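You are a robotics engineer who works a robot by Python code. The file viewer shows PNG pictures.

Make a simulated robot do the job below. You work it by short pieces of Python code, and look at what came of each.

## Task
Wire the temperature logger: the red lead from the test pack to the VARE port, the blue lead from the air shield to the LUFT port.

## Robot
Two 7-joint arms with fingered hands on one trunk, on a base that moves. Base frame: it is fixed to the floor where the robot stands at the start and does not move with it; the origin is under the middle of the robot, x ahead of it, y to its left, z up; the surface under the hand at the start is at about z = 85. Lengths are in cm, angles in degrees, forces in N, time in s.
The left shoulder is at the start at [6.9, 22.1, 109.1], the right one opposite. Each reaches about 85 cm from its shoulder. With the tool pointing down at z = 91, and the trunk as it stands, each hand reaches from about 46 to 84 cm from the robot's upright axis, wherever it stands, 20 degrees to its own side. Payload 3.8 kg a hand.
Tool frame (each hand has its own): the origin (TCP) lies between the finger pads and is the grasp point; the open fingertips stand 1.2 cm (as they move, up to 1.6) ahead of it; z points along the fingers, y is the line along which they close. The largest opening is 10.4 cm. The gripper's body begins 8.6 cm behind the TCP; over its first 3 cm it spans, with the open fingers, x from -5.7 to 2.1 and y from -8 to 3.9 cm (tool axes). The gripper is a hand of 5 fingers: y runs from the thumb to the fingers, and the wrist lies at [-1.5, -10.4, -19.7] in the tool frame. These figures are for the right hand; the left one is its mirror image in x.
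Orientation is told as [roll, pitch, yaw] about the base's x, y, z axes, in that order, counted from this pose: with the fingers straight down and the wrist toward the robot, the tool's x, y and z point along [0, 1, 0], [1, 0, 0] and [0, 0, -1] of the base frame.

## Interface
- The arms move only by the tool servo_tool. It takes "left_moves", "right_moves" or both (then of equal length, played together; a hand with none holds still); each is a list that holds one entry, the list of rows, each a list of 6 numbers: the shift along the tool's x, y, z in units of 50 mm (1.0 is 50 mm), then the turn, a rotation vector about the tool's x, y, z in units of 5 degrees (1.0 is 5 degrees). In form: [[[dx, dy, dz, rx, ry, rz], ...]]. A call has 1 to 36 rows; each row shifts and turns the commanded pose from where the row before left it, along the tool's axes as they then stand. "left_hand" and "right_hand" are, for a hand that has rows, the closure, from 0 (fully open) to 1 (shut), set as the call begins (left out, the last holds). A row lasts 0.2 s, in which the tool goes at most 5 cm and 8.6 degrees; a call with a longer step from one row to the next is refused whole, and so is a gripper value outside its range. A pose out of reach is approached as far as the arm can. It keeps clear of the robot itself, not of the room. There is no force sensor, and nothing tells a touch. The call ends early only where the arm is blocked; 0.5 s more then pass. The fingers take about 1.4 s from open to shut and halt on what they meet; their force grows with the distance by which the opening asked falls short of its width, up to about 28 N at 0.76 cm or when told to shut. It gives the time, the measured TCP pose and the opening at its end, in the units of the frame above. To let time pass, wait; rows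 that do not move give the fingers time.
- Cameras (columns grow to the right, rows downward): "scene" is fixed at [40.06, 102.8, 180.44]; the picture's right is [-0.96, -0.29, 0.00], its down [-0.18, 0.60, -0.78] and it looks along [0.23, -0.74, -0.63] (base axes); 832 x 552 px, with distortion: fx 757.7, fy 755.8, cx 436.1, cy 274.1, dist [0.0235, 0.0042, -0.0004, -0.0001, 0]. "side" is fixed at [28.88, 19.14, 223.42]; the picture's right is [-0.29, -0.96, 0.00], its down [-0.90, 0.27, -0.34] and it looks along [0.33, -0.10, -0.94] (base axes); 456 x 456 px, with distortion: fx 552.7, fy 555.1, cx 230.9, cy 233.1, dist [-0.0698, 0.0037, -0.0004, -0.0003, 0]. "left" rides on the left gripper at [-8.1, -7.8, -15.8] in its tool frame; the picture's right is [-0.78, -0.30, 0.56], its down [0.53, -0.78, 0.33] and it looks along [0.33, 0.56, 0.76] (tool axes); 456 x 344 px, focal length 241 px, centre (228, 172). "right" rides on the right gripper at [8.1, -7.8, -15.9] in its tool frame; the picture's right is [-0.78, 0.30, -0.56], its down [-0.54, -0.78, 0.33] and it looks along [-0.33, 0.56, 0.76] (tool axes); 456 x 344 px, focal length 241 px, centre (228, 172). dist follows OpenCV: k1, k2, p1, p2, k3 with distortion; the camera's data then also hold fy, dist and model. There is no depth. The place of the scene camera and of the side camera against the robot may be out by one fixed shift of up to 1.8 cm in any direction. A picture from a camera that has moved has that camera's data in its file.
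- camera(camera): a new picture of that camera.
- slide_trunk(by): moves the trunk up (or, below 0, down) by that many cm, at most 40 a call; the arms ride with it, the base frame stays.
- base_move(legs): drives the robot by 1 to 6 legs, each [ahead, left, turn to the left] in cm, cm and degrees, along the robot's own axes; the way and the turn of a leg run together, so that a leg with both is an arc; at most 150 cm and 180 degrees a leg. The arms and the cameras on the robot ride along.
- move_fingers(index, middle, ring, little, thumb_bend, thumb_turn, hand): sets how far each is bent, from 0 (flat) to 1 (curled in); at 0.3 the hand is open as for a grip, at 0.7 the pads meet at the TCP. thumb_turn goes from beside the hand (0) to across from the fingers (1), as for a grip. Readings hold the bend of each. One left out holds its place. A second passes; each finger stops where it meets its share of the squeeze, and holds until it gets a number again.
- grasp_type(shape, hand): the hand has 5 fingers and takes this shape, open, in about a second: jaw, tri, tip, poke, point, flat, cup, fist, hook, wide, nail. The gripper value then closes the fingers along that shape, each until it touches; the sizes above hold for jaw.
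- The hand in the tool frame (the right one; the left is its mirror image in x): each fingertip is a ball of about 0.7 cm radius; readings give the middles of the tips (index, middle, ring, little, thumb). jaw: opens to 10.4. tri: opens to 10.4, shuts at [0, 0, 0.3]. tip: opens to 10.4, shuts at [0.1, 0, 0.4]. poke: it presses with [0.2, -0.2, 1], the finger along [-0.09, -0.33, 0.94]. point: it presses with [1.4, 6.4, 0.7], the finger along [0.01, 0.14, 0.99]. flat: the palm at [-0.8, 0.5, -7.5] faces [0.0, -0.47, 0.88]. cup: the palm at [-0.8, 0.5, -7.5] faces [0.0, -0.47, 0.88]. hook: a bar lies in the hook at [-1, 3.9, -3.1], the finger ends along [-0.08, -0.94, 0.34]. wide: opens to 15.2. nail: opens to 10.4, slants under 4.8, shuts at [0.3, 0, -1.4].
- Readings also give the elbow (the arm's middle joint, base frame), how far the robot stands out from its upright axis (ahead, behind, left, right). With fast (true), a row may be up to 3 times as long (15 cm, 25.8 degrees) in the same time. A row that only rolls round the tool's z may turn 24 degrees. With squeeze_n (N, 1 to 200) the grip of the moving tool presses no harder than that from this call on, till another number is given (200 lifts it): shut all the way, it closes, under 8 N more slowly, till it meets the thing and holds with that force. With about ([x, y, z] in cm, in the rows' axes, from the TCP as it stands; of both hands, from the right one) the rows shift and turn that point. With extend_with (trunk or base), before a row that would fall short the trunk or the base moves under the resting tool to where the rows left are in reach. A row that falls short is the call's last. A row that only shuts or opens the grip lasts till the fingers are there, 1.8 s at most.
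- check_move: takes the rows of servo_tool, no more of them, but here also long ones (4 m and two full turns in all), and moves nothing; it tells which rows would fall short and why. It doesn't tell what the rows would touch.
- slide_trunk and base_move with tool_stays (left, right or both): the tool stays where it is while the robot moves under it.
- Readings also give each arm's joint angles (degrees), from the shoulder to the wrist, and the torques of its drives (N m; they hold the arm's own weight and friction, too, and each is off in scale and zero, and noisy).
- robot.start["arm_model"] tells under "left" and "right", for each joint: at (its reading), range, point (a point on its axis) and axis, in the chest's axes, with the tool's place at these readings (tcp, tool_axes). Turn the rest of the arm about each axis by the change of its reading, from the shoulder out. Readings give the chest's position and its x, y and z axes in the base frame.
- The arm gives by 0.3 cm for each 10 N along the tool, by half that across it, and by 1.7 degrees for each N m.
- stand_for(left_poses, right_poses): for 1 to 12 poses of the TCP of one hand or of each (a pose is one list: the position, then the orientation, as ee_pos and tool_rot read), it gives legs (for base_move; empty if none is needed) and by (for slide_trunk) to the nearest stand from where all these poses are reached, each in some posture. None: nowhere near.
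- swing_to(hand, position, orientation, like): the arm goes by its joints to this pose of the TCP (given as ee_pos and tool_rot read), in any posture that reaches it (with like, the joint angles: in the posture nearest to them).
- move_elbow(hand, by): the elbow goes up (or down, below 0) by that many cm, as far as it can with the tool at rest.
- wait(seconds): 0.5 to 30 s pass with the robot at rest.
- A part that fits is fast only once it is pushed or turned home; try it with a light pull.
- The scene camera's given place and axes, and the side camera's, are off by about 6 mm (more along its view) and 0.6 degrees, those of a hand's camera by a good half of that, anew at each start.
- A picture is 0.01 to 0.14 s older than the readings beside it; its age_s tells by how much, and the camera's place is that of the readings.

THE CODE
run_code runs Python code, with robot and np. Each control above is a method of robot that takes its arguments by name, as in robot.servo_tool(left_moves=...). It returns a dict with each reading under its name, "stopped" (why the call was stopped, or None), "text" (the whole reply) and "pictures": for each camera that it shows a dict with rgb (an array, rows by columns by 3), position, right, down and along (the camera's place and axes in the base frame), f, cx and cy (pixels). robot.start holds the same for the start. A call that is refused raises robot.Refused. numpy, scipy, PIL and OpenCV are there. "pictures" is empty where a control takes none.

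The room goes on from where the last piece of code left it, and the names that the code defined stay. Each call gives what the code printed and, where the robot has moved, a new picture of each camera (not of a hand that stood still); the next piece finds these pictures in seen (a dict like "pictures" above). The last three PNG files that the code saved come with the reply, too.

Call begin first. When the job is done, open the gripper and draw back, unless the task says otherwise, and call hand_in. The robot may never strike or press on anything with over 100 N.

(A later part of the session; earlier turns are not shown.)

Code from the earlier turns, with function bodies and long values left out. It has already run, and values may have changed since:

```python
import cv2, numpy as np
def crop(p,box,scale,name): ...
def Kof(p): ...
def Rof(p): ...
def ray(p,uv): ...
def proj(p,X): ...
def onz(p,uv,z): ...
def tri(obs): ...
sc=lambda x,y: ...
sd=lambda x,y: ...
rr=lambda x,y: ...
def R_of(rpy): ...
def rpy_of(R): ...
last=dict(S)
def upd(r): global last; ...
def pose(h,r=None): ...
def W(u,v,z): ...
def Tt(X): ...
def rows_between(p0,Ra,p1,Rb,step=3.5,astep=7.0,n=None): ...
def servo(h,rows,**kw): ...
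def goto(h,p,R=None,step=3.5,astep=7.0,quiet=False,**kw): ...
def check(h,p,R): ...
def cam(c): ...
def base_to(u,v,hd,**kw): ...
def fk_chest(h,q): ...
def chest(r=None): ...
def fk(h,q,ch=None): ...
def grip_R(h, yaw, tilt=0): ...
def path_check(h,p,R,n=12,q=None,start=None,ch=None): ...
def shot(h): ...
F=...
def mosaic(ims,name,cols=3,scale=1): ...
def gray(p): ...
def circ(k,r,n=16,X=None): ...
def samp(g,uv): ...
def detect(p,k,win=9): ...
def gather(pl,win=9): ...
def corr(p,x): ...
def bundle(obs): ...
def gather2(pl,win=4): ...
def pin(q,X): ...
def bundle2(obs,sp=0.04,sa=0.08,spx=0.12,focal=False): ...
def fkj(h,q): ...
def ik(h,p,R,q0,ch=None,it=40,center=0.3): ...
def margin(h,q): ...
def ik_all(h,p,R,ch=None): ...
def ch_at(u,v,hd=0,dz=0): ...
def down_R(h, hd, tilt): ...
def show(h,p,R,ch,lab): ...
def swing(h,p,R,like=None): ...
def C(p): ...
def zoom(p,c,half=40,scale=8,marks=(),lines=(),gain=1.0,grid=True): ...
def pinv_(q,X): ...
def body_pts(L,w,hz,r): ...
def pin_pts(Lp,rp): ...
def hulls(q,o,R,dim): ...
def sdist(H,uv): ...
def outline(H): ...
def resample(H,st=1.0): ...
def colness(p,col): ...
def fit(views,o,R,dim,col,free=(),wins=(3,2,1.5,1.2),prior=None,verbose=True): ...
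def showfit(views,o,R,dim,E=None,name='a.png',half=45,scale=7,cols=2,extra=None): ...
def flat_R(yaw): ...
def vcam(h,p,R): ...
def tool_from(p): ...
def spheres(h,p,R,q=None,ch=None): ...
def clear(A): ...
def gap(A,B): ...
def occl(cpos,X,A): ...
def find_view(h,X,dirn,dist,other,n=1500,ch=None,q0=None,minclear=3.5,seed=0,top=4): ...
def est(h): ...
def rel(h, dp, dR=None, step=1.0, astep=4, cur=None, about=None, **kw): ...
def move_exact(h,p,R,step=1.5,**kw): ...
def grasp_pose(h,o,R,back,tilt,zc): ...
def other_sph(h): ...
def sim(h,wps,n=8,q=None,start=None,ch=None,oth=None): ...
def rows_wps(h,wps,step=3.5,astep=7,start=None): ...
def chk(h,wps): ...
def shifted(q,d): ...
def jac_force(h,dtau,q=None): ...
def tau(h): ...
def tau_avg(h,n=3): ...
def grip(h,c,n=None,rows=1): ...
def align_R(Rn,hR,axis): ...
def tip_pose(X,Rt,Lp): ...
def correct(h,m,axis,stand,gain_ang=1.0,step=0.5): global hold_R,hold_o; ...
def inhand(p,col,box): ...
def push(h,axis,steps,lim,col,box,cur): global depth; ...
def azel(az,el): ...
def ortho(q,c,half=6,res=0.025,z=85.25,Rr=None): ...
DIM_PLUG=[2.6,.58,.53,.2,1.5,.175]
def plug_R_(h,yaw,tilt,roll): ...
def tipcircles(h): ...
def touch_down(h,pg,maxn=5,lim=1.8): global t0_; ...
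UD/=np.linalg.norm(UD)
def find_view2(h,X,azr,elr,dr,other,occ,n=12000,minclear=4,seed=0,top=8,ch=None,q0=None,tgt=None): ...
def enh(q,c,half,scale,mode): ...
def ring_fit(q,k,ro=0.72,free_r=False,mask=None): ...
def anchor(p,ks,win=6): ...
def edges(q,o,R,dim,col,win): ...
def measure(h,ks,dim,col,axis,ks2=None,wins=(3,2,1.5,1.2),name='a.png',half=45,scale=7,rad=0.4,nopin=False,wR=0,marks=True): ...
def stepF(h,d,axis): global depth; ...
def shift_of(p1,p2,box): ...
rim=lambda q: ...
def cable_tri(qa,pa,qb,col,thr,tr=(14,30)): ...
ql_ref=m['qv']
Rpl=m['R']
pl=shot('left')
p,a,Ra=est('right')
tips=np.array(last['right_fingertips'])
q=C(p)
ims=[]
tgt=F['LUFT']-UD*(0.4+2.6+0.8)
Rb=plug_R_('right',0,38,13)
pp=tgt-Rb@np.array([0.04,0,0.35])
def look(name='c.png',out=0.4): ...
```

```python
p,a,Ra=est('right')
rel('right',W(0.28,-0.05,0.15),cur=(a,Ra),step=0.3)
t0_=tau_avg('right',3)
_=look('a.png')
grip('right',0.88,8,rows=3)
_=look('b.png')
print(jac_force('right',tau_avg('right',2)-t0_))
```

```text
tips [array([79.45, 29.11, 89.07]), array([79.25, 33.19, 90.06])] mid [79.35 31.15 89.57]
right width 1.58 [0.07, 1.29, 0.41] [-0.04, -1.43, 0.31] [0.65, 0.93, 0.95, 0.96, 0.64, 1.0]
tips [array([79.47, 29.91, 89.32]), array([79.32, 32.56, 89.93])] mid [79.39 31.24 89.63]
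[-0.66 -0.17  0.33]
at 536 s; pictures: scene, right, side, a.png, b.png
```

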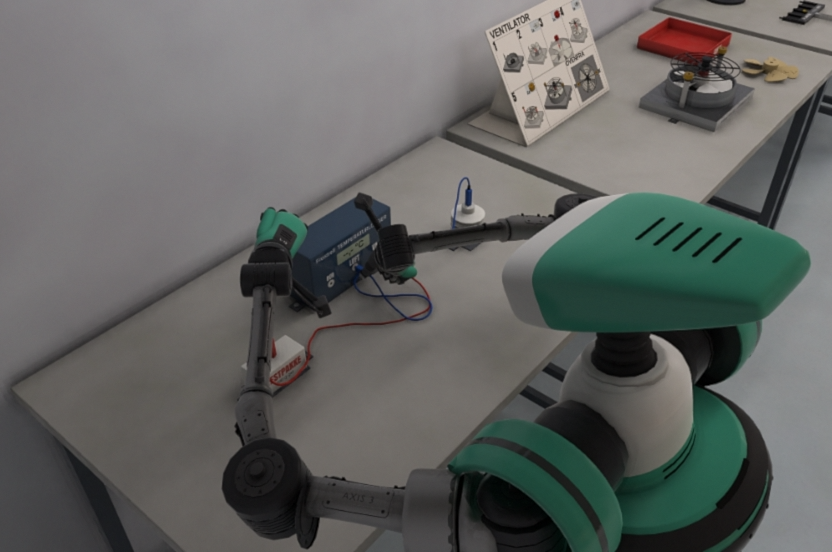

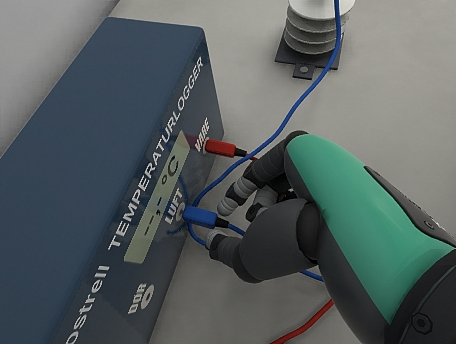

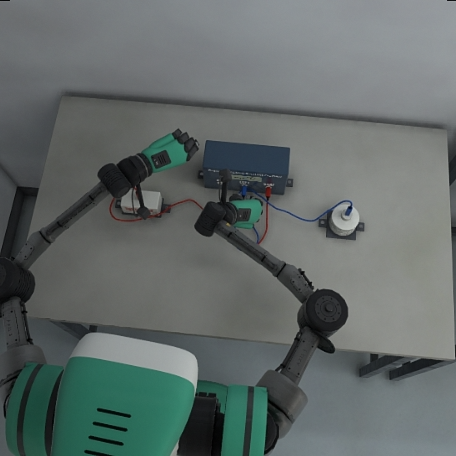

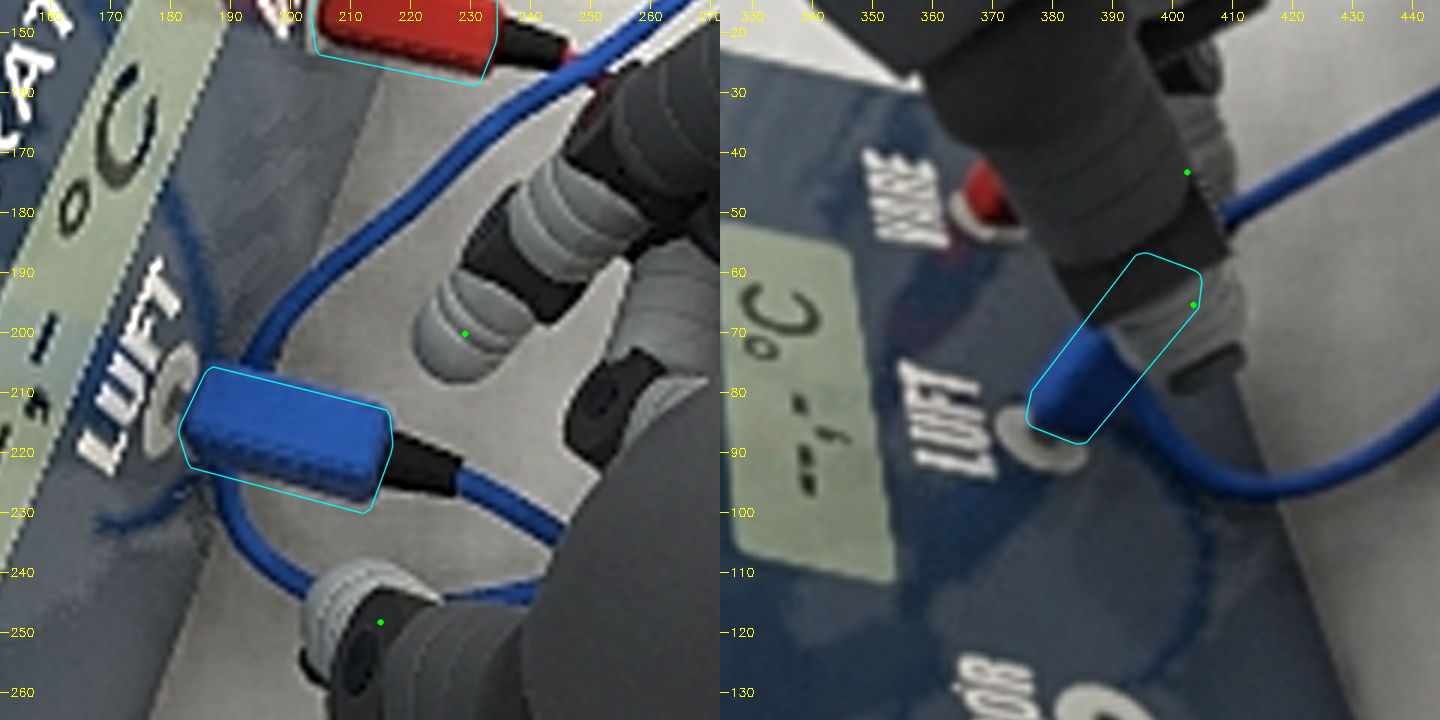

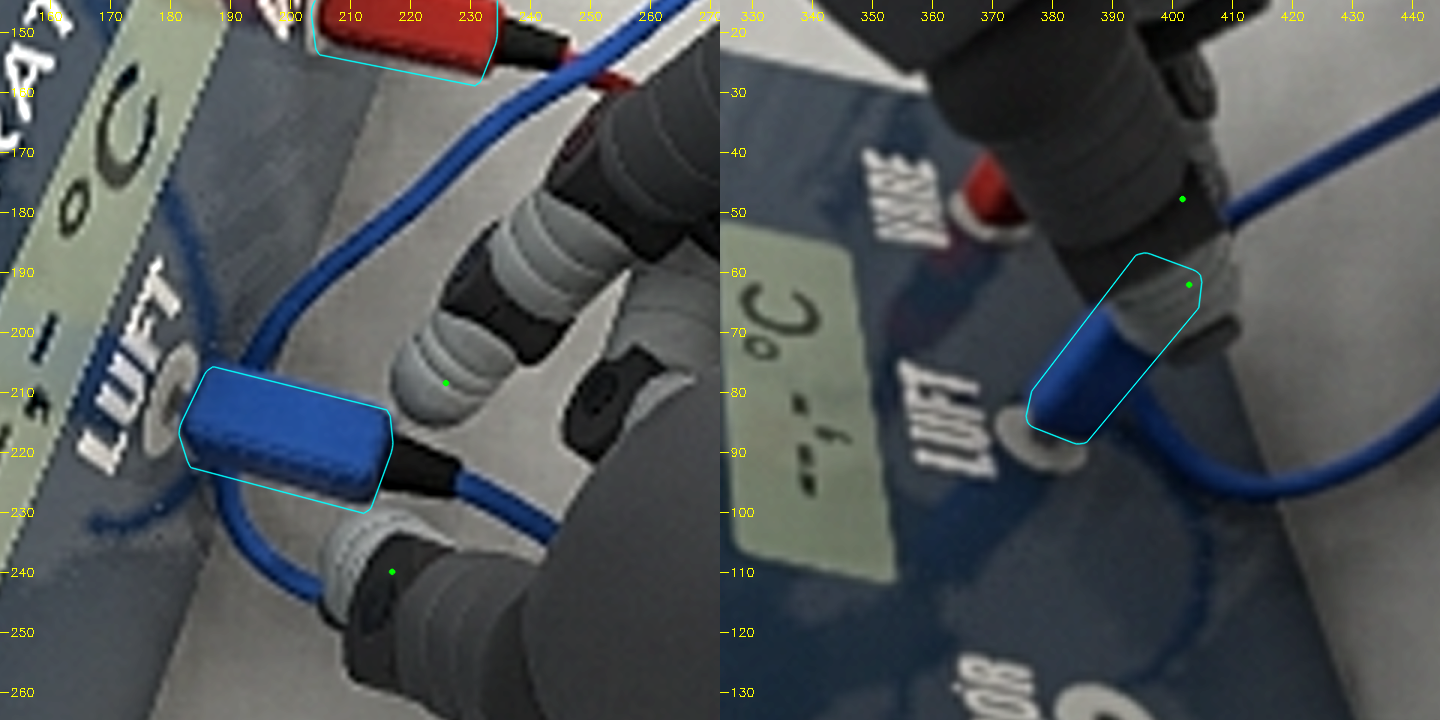

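```python
grip('right',1.0,7,rows=1)
print(jac_force('right',tau_avg('right',2)-t0_), last['right_width'], last['right_fingertips'])
_=look('a.png')
```

```text
right width 0.8 [0.13, 0.96, 0.37] [-0.01, -0.96, 0.22] [0.67, 0.96, 0.98, 0.99, 0.67, 1.0]
[-1.89 -0.27 -0.36] 0.66 [[0.14, 0.89, 0.28], [-0.91, -0.34, -5.7], [-2.53, -0.53, -6.37], [-3.7, -0.55, -6.88], [0.03, -0.97, 0.18]]
tips [array([79.48, 30.35, 89.6 ]), array([79.33, 32.16, 90.02])] mid [79.4  31.25 89.81]
at 538 s; pictures: scene, right, side, a.png
```

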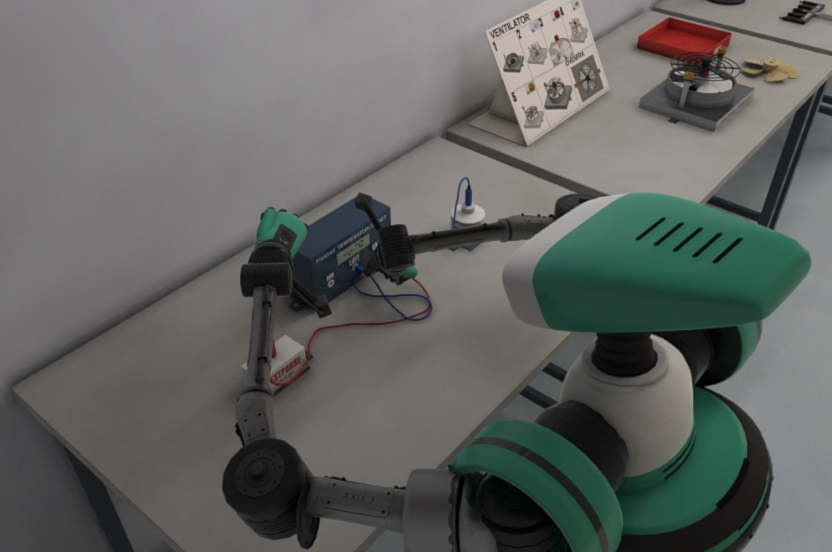

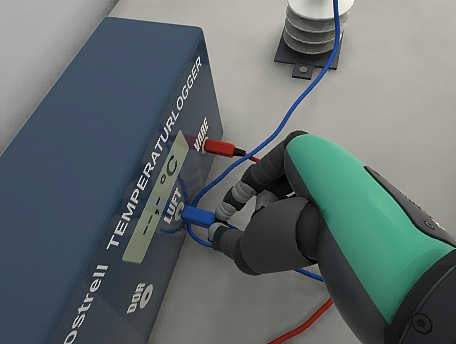

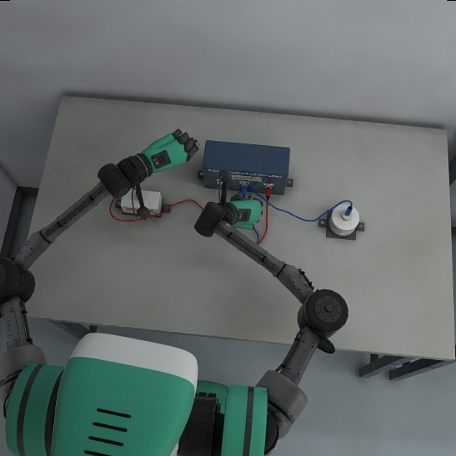

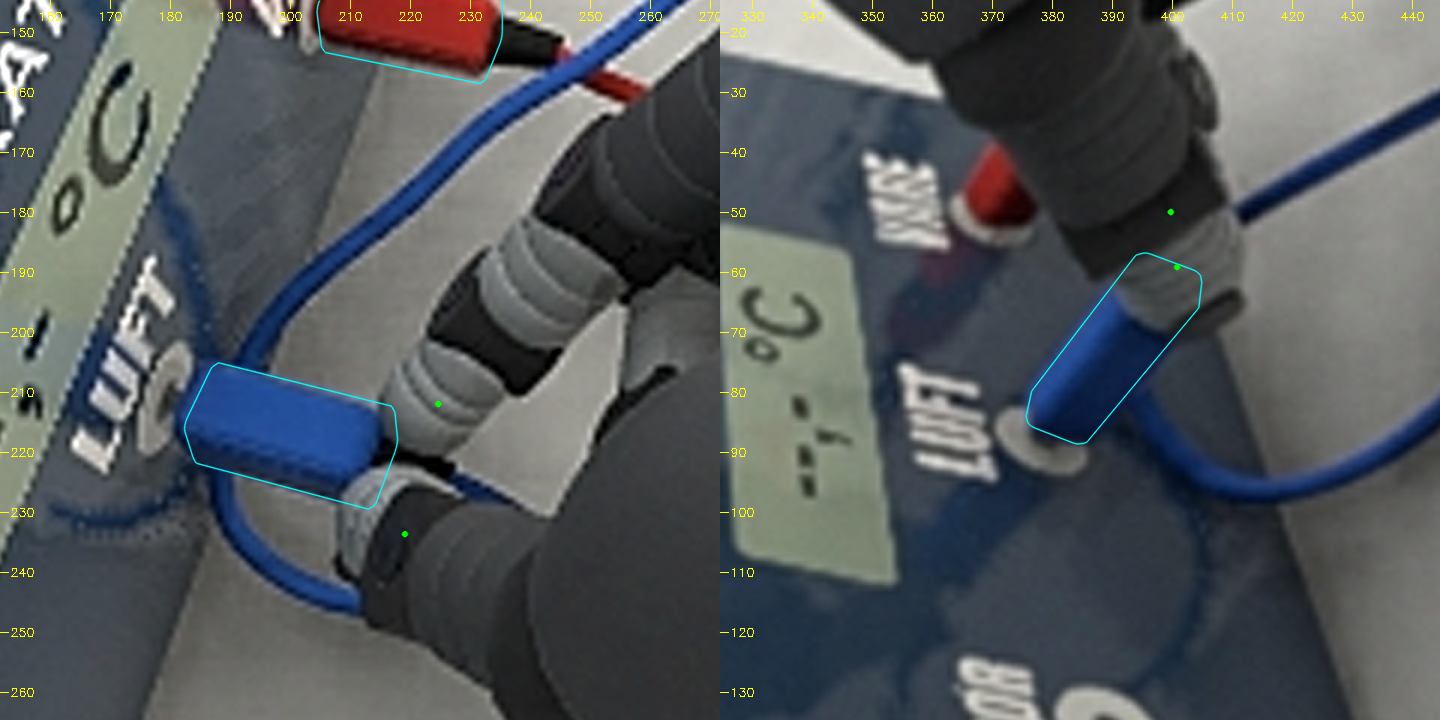

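```python
grip('right',0.88,7,rows=3)
p,a,Ra=est('right')
rel('right',W(-0.1,0,-0.3),cur=(a,Ra),step=0.3)
t0_=tau_avg('right',3)
grip('right',1.0,7,rows=1)
print(jac_force('right',tau_avg('right',2)-t0_), last['right_width'], last['right_fingertips'], Tt(pose('right')[0]))
_=look('a.png')
```

```text
right width 0.94 [0.02, 1.33, 0.34] [-0.01, -1.38, 0.45] [0.64, 0.93, 0.95, 0.96, 0.66, 1.0]
right width 0.01 [0.09, 0.8, 0.52] [-0.09, -0.84, 0.33] [0.67, 0.96, 0.98, 0.99, 0.7, 1.0]
[-2.07  0.49 -0.41] 0.01 [[0.09, 0.8, 0.52], [-0.82, -0.21, -5.99], [-2.52, -0.47, -6.56], [-3.67, -0.67, -6.98], [0.09, -0.93, 0.36]] [79.16 31.03 89.62]
tips [array([79.39, 30.37, 89.07]), array([79.3 , 32.03, 89.57])] mid [79.35 31.2  89.32]
at 544 s; pictures: scene, right, side, a.png
```

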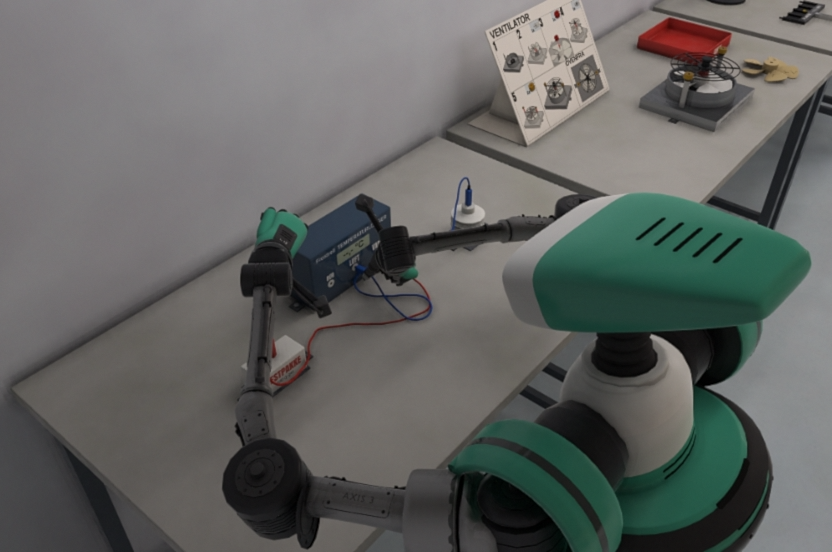

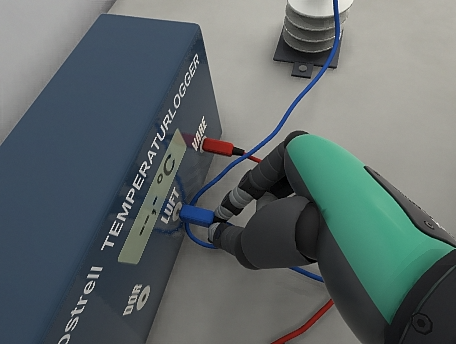

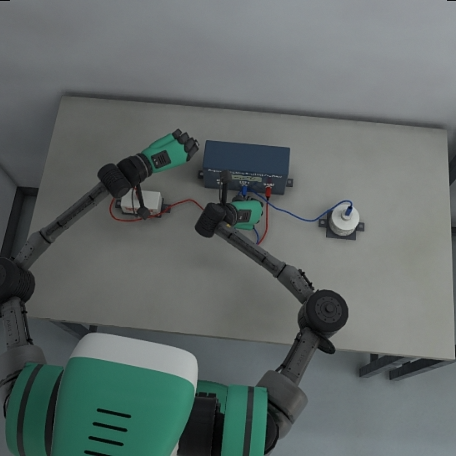

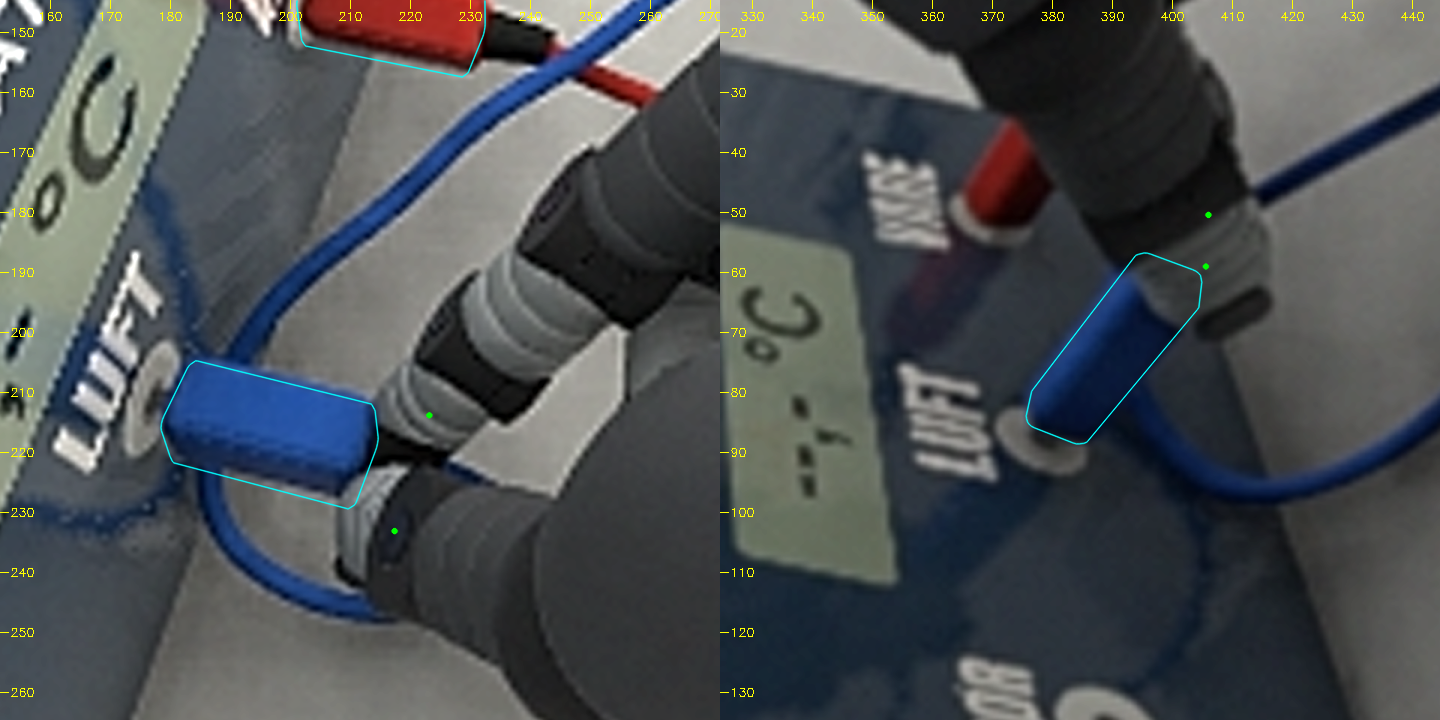

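```python
grip('right',1.0,20,rows=2)
print(jac_force('right',tau_avg('right',2)-t0_))
p,a,Ra=est('right');cur=(a,Ra);depth=0
ims=[];prev=0
for d in (0.2,0.2,0.2,0.2):
    Fv=stepF('right',d,UD);pl=shot('left');print('   tips',last['right_fingertips'][0],last['right_fingertips'][4])
    ims.append(zoom(pl,(388,75),35,6,lines=[outline(hulls(ql_ref,F['LUFT'],Rpl,DIM_PLUG)[0])],gain=1.5))
    if np.linalg.norm(Fv)>24 or -Fv[0]<prev-2 or last.get('stopped'): break
    prev=-Fv[0]
mosaic(ims,'b.png',4)
_=look('a.png',0)
```

```text
right width 0.01 [0.12, 0.69, 0.51] [-0.08, -0.67, 0.26] [0.68, 1.0, 1.0, 1.0, 0.7, 1.0]
[-3.26  0.81 -0.86]
cmd 0.20 F [-8.8  0.6 -1.3] 0.01
   tips [0.1, 0.65, 0.38] [-0.07, -0.73, 0.35]
cmd 0.40 F [-10.6   0.8  -1.7] 0.01
   tips [0.1, 0.65, 0.38] [-0.07, -0.73, 0.35]
cmd 0.60 F [-11.   -0.3  -1.8] 0.01
   tips [0.18, 0.62, 0.47] [-0.07, -0.73, 0.35]
cmd 0.80 F [-12.5  -0.3  -1.6] 0.01
   tips [0.18, 0.62, 0.47] [-0.07, -0.73, 0.35]
tips [array([79.81, 30.53, 89.05]), array([79.55, 31.86, 89.3 ])] mid [79.68 31.2  89.18]
at 552 s; pictures: scene, right, side, b.png, a.png
```

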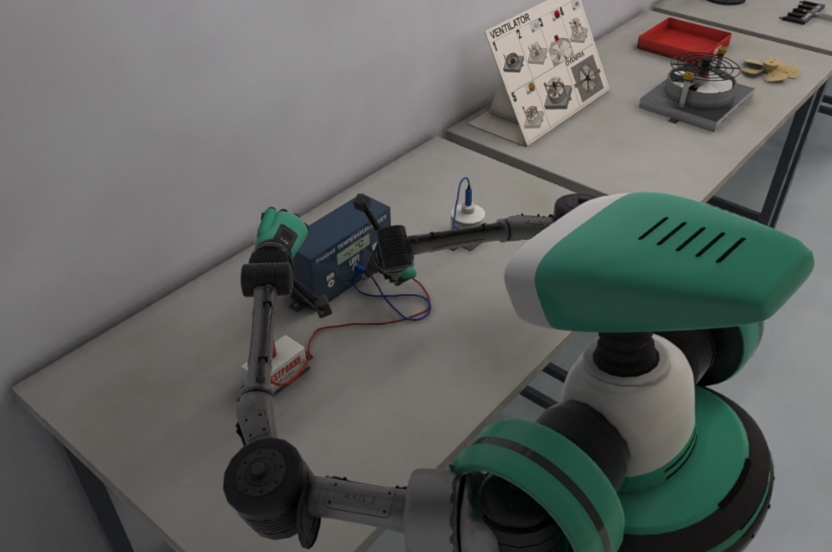

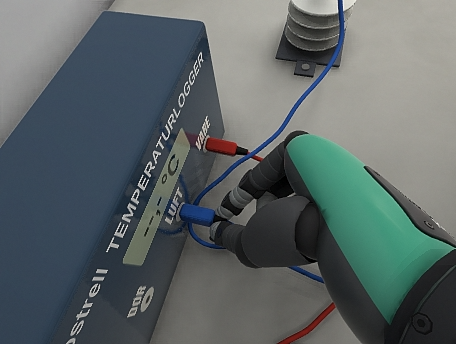

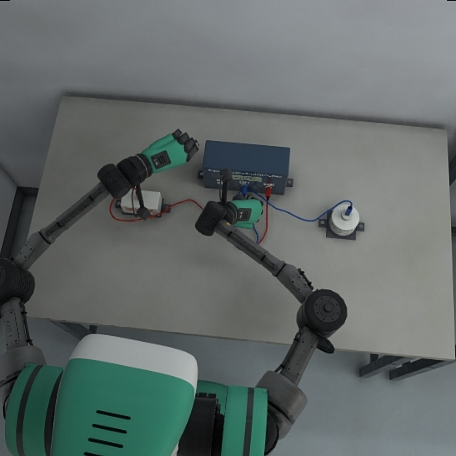

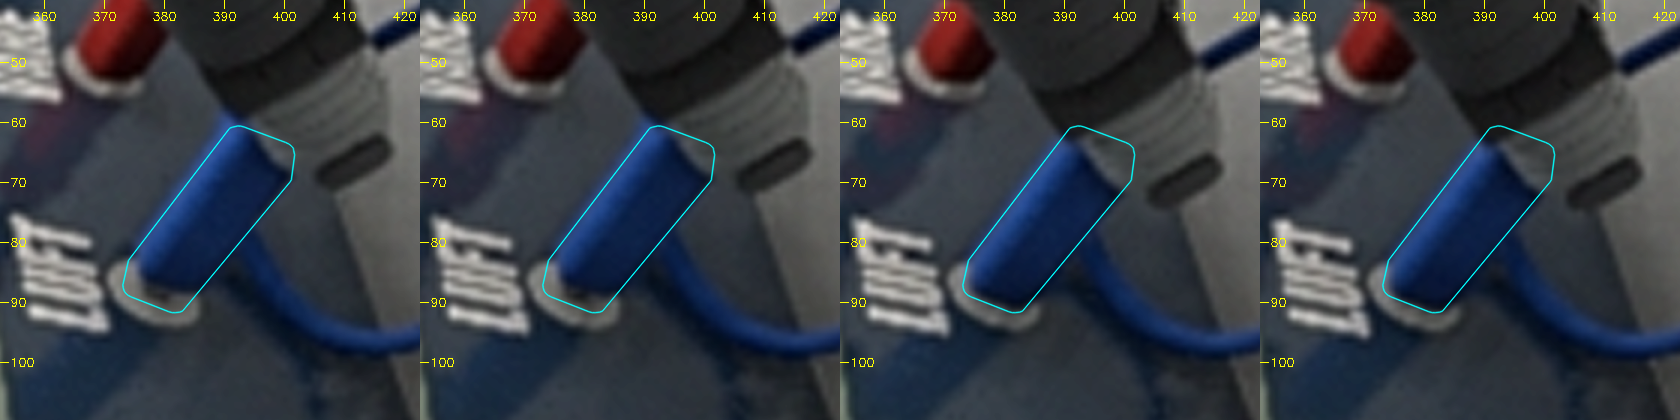

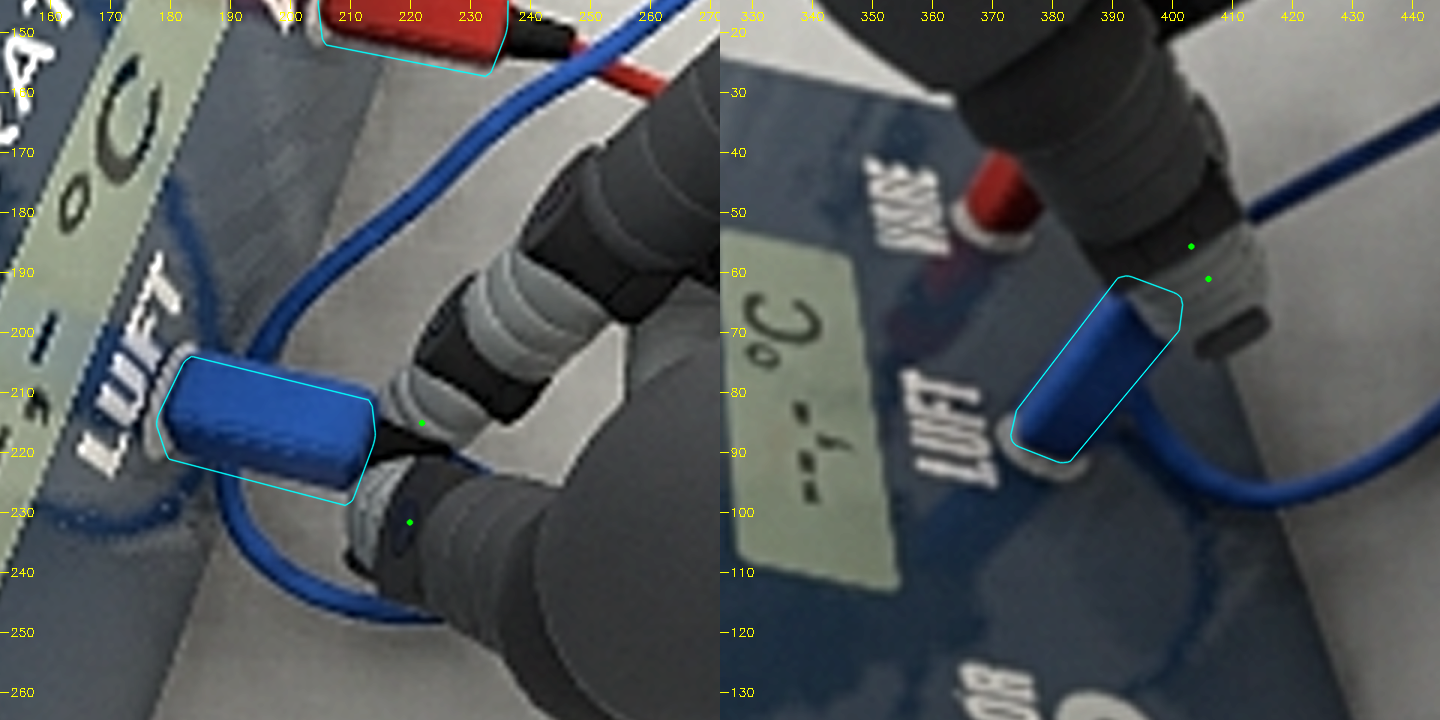

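```python
ims=[];ps=[shot('left')]
for d in (0.2,0.2):
    Fv=stepF('right',d,UD);pl=shot('left');ps.append(pl);print('   tips',last['right_fingertips'][0],last['right_fingertips'][4])
    if np.linalg.norm(Fv)>24 or last.get('stopped'): break
for p_ in ps:
    print('label',shift_of(ps[0],p_,(352,72,372,100)),'plug front',shift_of(ps[0],p_,(374,80,390,94)))
    ims.append(zoom(p_,(378,72),32,8,gain=1.5))
mosaic(ims,'b.png',3)
_=look('a.png',0)
```

```text
cmd 1.00 F [-18.4  -0.3  -2.9] 0.01
   tips [0.18, 0.62, 0.47] [-0.07, -0.73, 0.35]
cmd 1.20 F [-25.   -1.3  -2.5] 0.01
   tips [0.06, 0.69, 0.48] [-0.07, -0.73, 0.35]
label (array([-0., -0.], dtype=float32), 1.0) plug front (array([ 0., -0.], dtype=float32), 1.0)
label (array([0.17, 0.64], dtype=float32), 0.967) plug front (array([0.18, 0.57], dtype=float32), 0.989)
label (array([0.2 , 1.31], dtype=float32), 0.957) plug front (array([0.34, 1.24], dtype=float32), 0.945)
tips [array([79.78, 30.43, 88.91]), array([79.61, 31.81, 89.25])] mid [79.69 31.12 89.08]
at 555 s; pictures: scene, side, b.png, a.png
```

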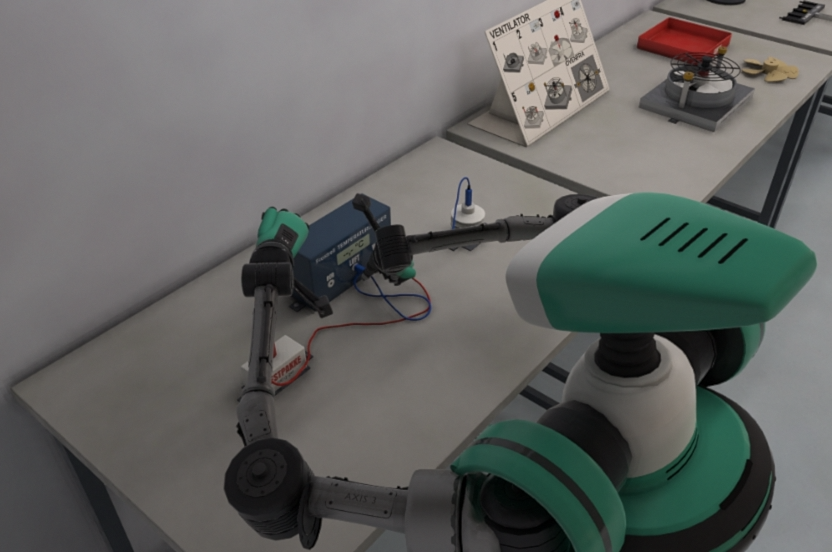

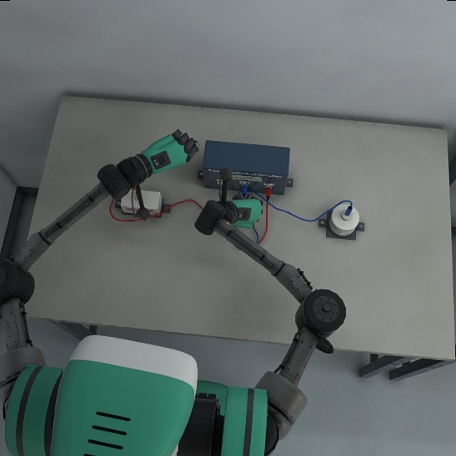

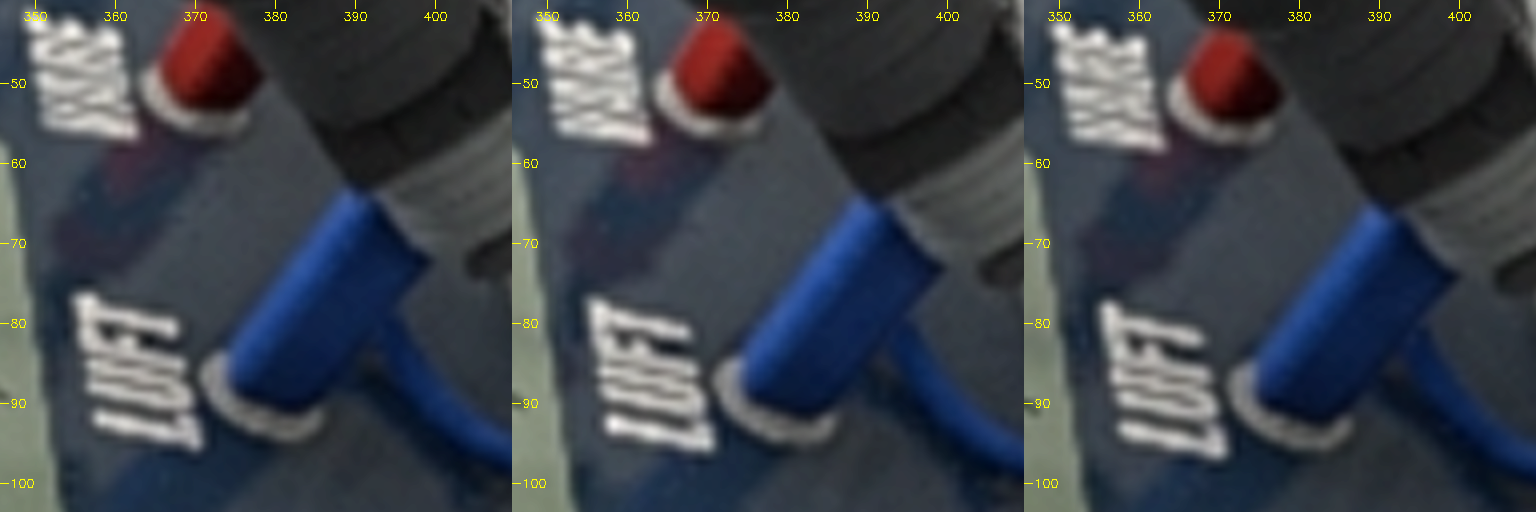

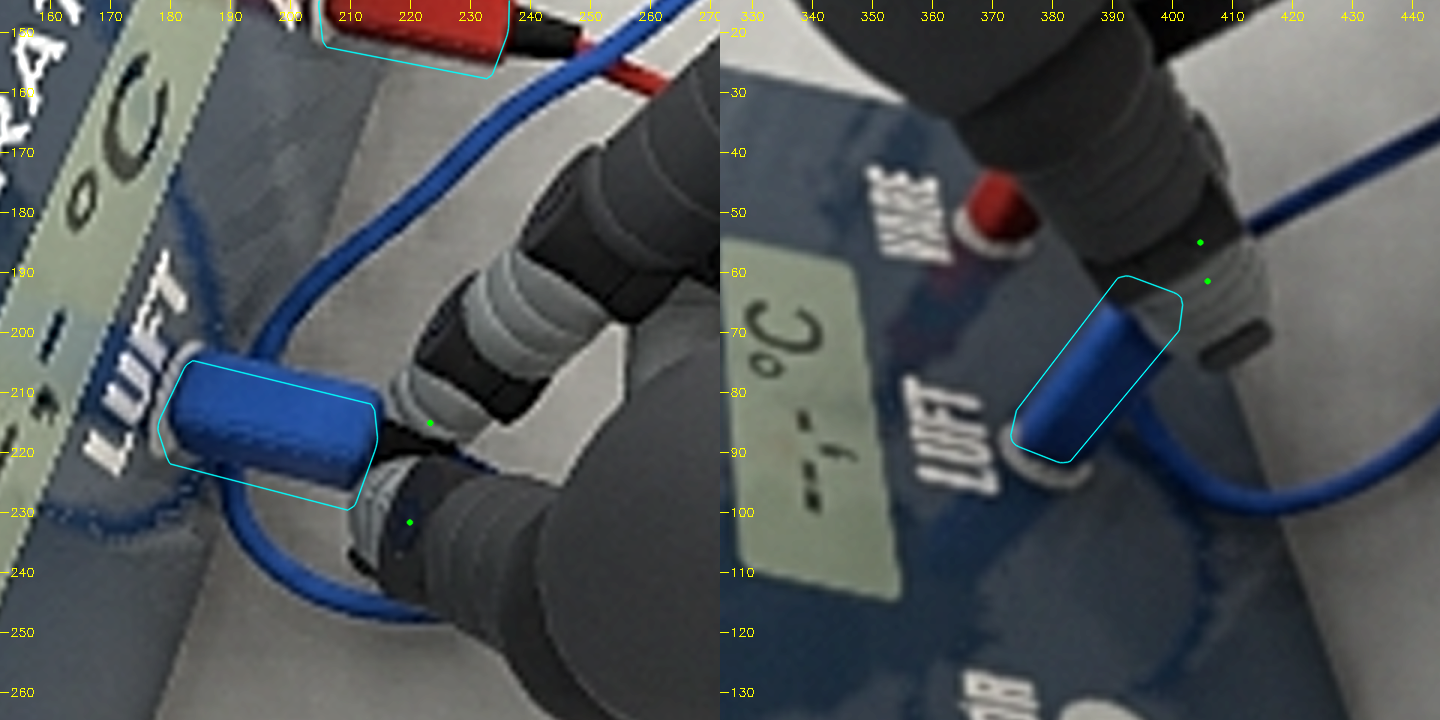

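```python
for d in (-0.3,-0.2,-0.15,-0.12):
    Fv=stepF('right',d,UD)
    if Fv[0]>-4: break
grip('right',0.74,20,rows=4)
print(jac_force('right',tau_avg('right',2)-t0_))
_=look('a.png',0)
```

```text
cmd 0.90 F [-17.3  -0.9  -2. ] 0.01
cmd 0.70 F [-13.1  -0.8  -1.5] 0.01
cmd 0.55 F [-8.6 -0.2 -1.4] 0.01
cmd 0.43 F [-7.3  0.5 -2.8] 0.01
right width 2.82 [-0.02, 2.14, 0.34] [0.0, -2.06, 0.29] [0.59, 0.93, 0.95, 0.96, 0.59, 1.0]
[ 0.43  0.15 -0.29]
tips [array([79.81, 29.22, 88.82]), array([79.79, 33.29, 89.82])] mid [79.8  31.25 89.32]
at 564 s; pictures: scene, right, side, a.png
```

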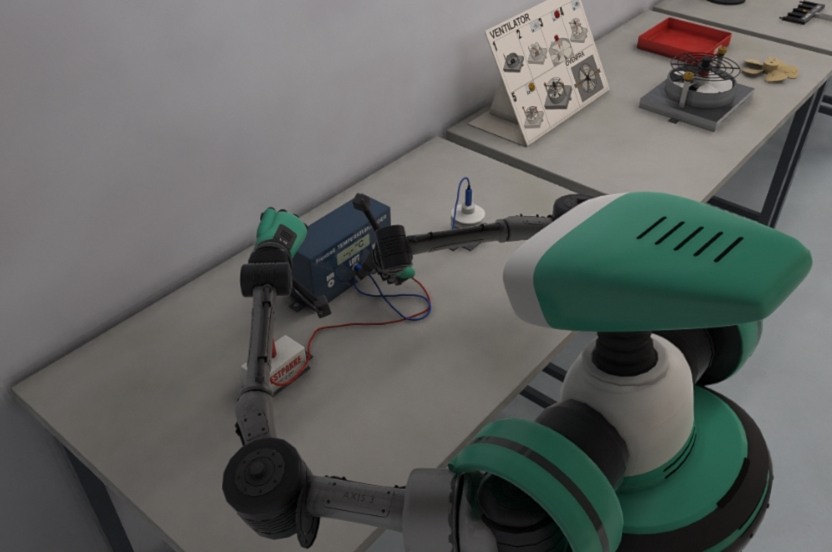

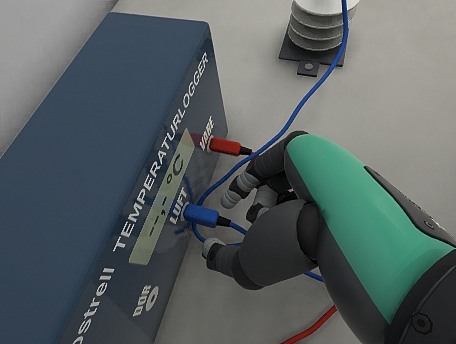

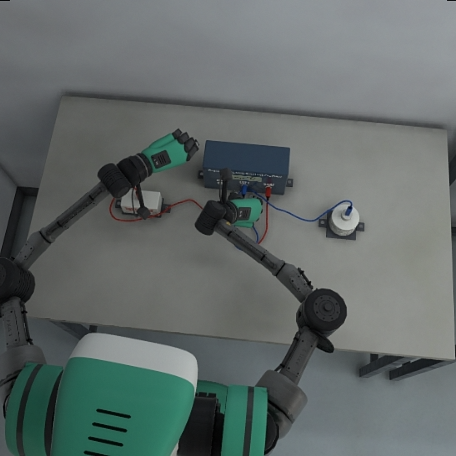

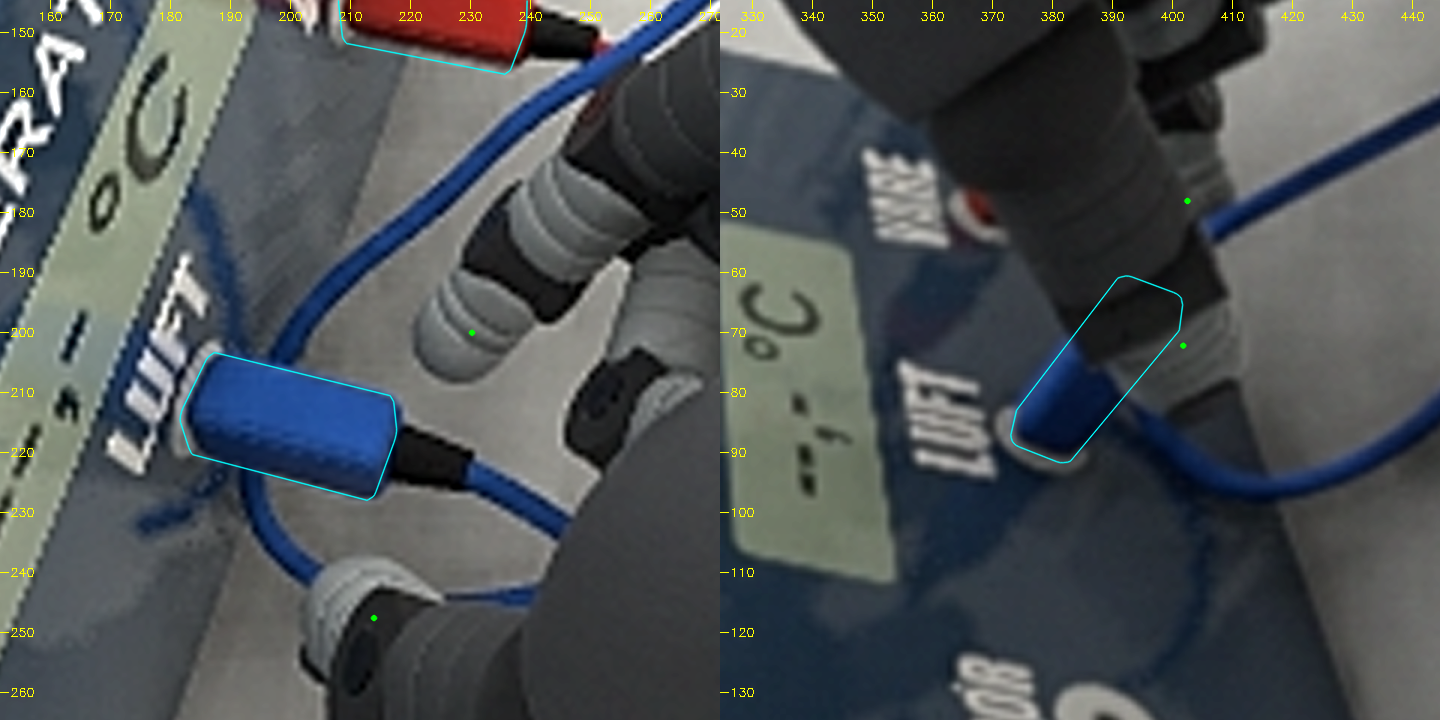

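```python
p,a,Ra=est('right')
rel('right',UD*1.15+W(0,0,0.08),cur=(a,Ra),step=0.4)
t0_=tau_avg('right',3)
p0l=shot('left')
grip('right',1.0,7,rows=1)
print(jac_force('right',tau_avg('right',2)-t0_))
p,a,Ra=est('right');cur=(a,Ra);depth=0
for d in (-0.1,-0.1,-0.1):
    Fv=stepF('right',d,UD)
    if Fv[0]>2.8: break
pr,pl=look('a.png',0)
```

```text
right width 0.54 [0.16, 0.96, 0.46] [-0.03, -1.27, 0.27] [0.66, 0.96, 0.98, 0.99, 0.66, 1.0]
[-1.27 -1.62 -0.39]
cmd -0.10 F [ 0.7 -1.5 -0.3] 0.66
cmd -0.20 F [ 2.5 -0.8  0.9] 0.65
cmd -0.30 F [ 5.5 -0.8  0.9] 0.58
tips [array([81.05, 30.16, 89.01]), array([80.96, 32.35, 89.65])] mid [81.01 31.25 89.33]
at 573 s; pictures: scene, right, side, a.png
```

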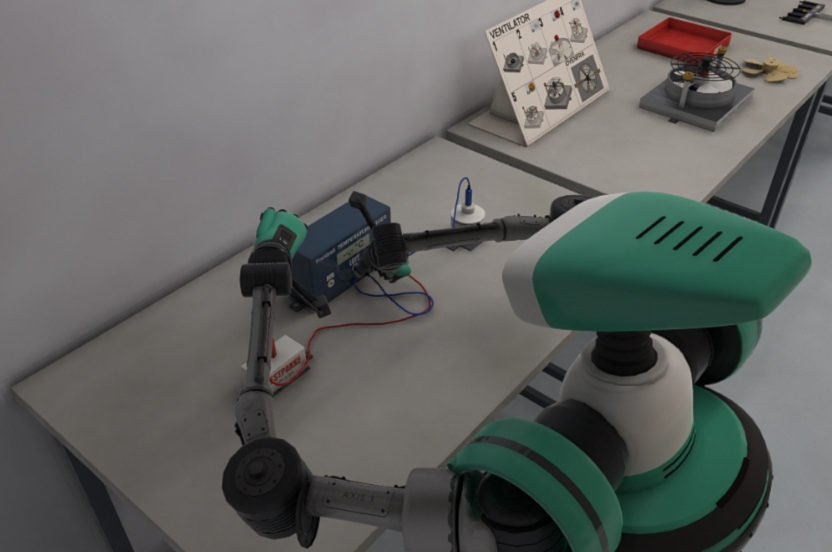

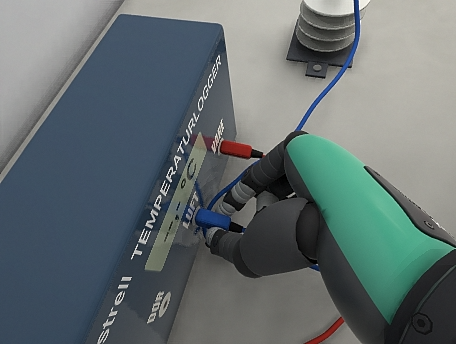

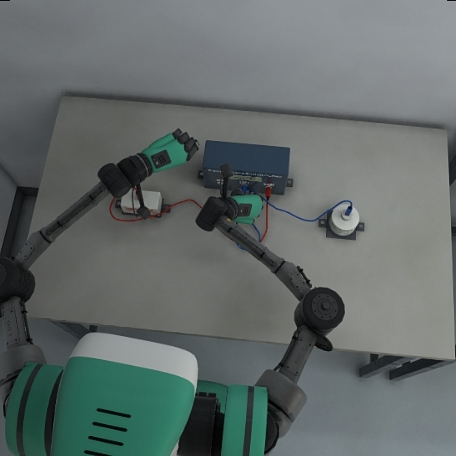

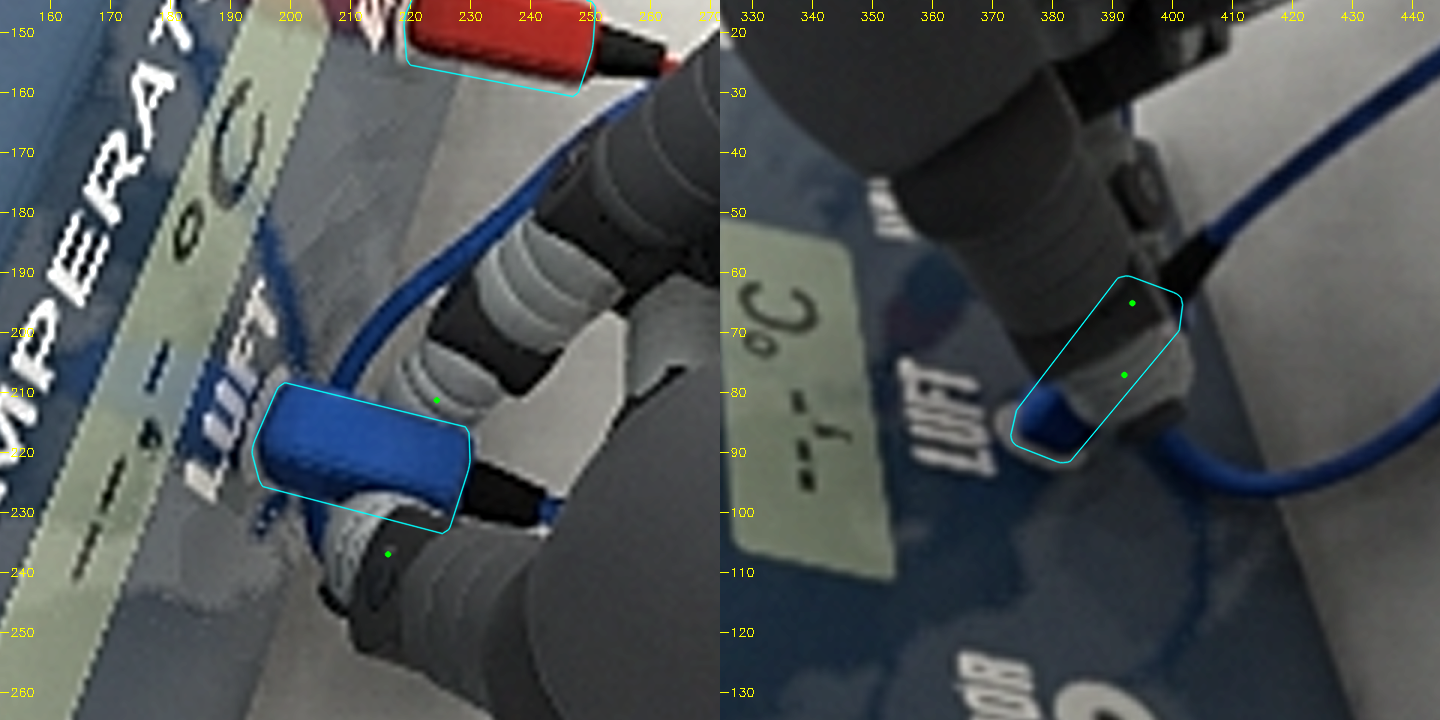

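```python
for d in (0.3,0.15,0.15):
    Fv=stepF('right',d,UD)
    if Fv[0]<-5: break
stepF('right',-0.15,UD)
grip('right',0.74,20,rows=4)
p,a,Ra=est('right')
sim('right',[(a+W(-1.5,0,3),Ra),(W(76,33,97),plug_R_('right',15,28,12))])
rel('right',W(-1.5,0,3),cur=(a,Ra),step=0.6)
pr,pl=look('a.png',0)
```

```text
cmd -0.00 F [-0.  -0.6  0.4] 0.58
cmd 0.15 F [-1.9  0.5  0.6] 0.61
cmd 0.30 F [-5.3 -0.6 -0.4] 0.61
cmd 0.15 F [-3.4 -0.3  0.3] 0.61
right width 2.78 [-0.03, 2.1, 0.4] [0.04, -2.17, 0.31] [0.59, 0.93, 0.95, 0.96, 0.59, 1.0]
  sim [79.4  30.99 92.49] ikerr 0.00 margin 10 |q6| 99 gap 7.0 {'table': 3.6, 'logger': 1.2, 'pack': 17.7, 'shield': 17.5, 'wall': 26.2, 'board': 52.5, 'fan': 57.5, 'bprobe': 13.1, 'rprobe': 16.9, 'rplug': 1.4, 'rloop': 17.1} [  85.   30.  -69.   92.   33. -105.  154.]
  sim [76. 33. 97.] ikerr 0.00 margin 9 |q6| 99 gap 8.4 {'table': 6.6, 'logger': 3.0, 'pack': 18.5, 'shield': 17.9, 'wall': 28.0, 'board': 51.1, 'fan': 55.7, 'bprobe': 13.3, 'rprobe': 19.0, 'rplug': 3.4, 'rloop': 18.8} [ 102.   36.  -80.   97.   56. -101.  142.]
tips [array([79.69, 29.07, 91.8 ]), array([79.63, 33.11, 92.93])] mid [79.66 31.09 92.37]
at 583 s; pictures: scene, right, side, a.png
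```

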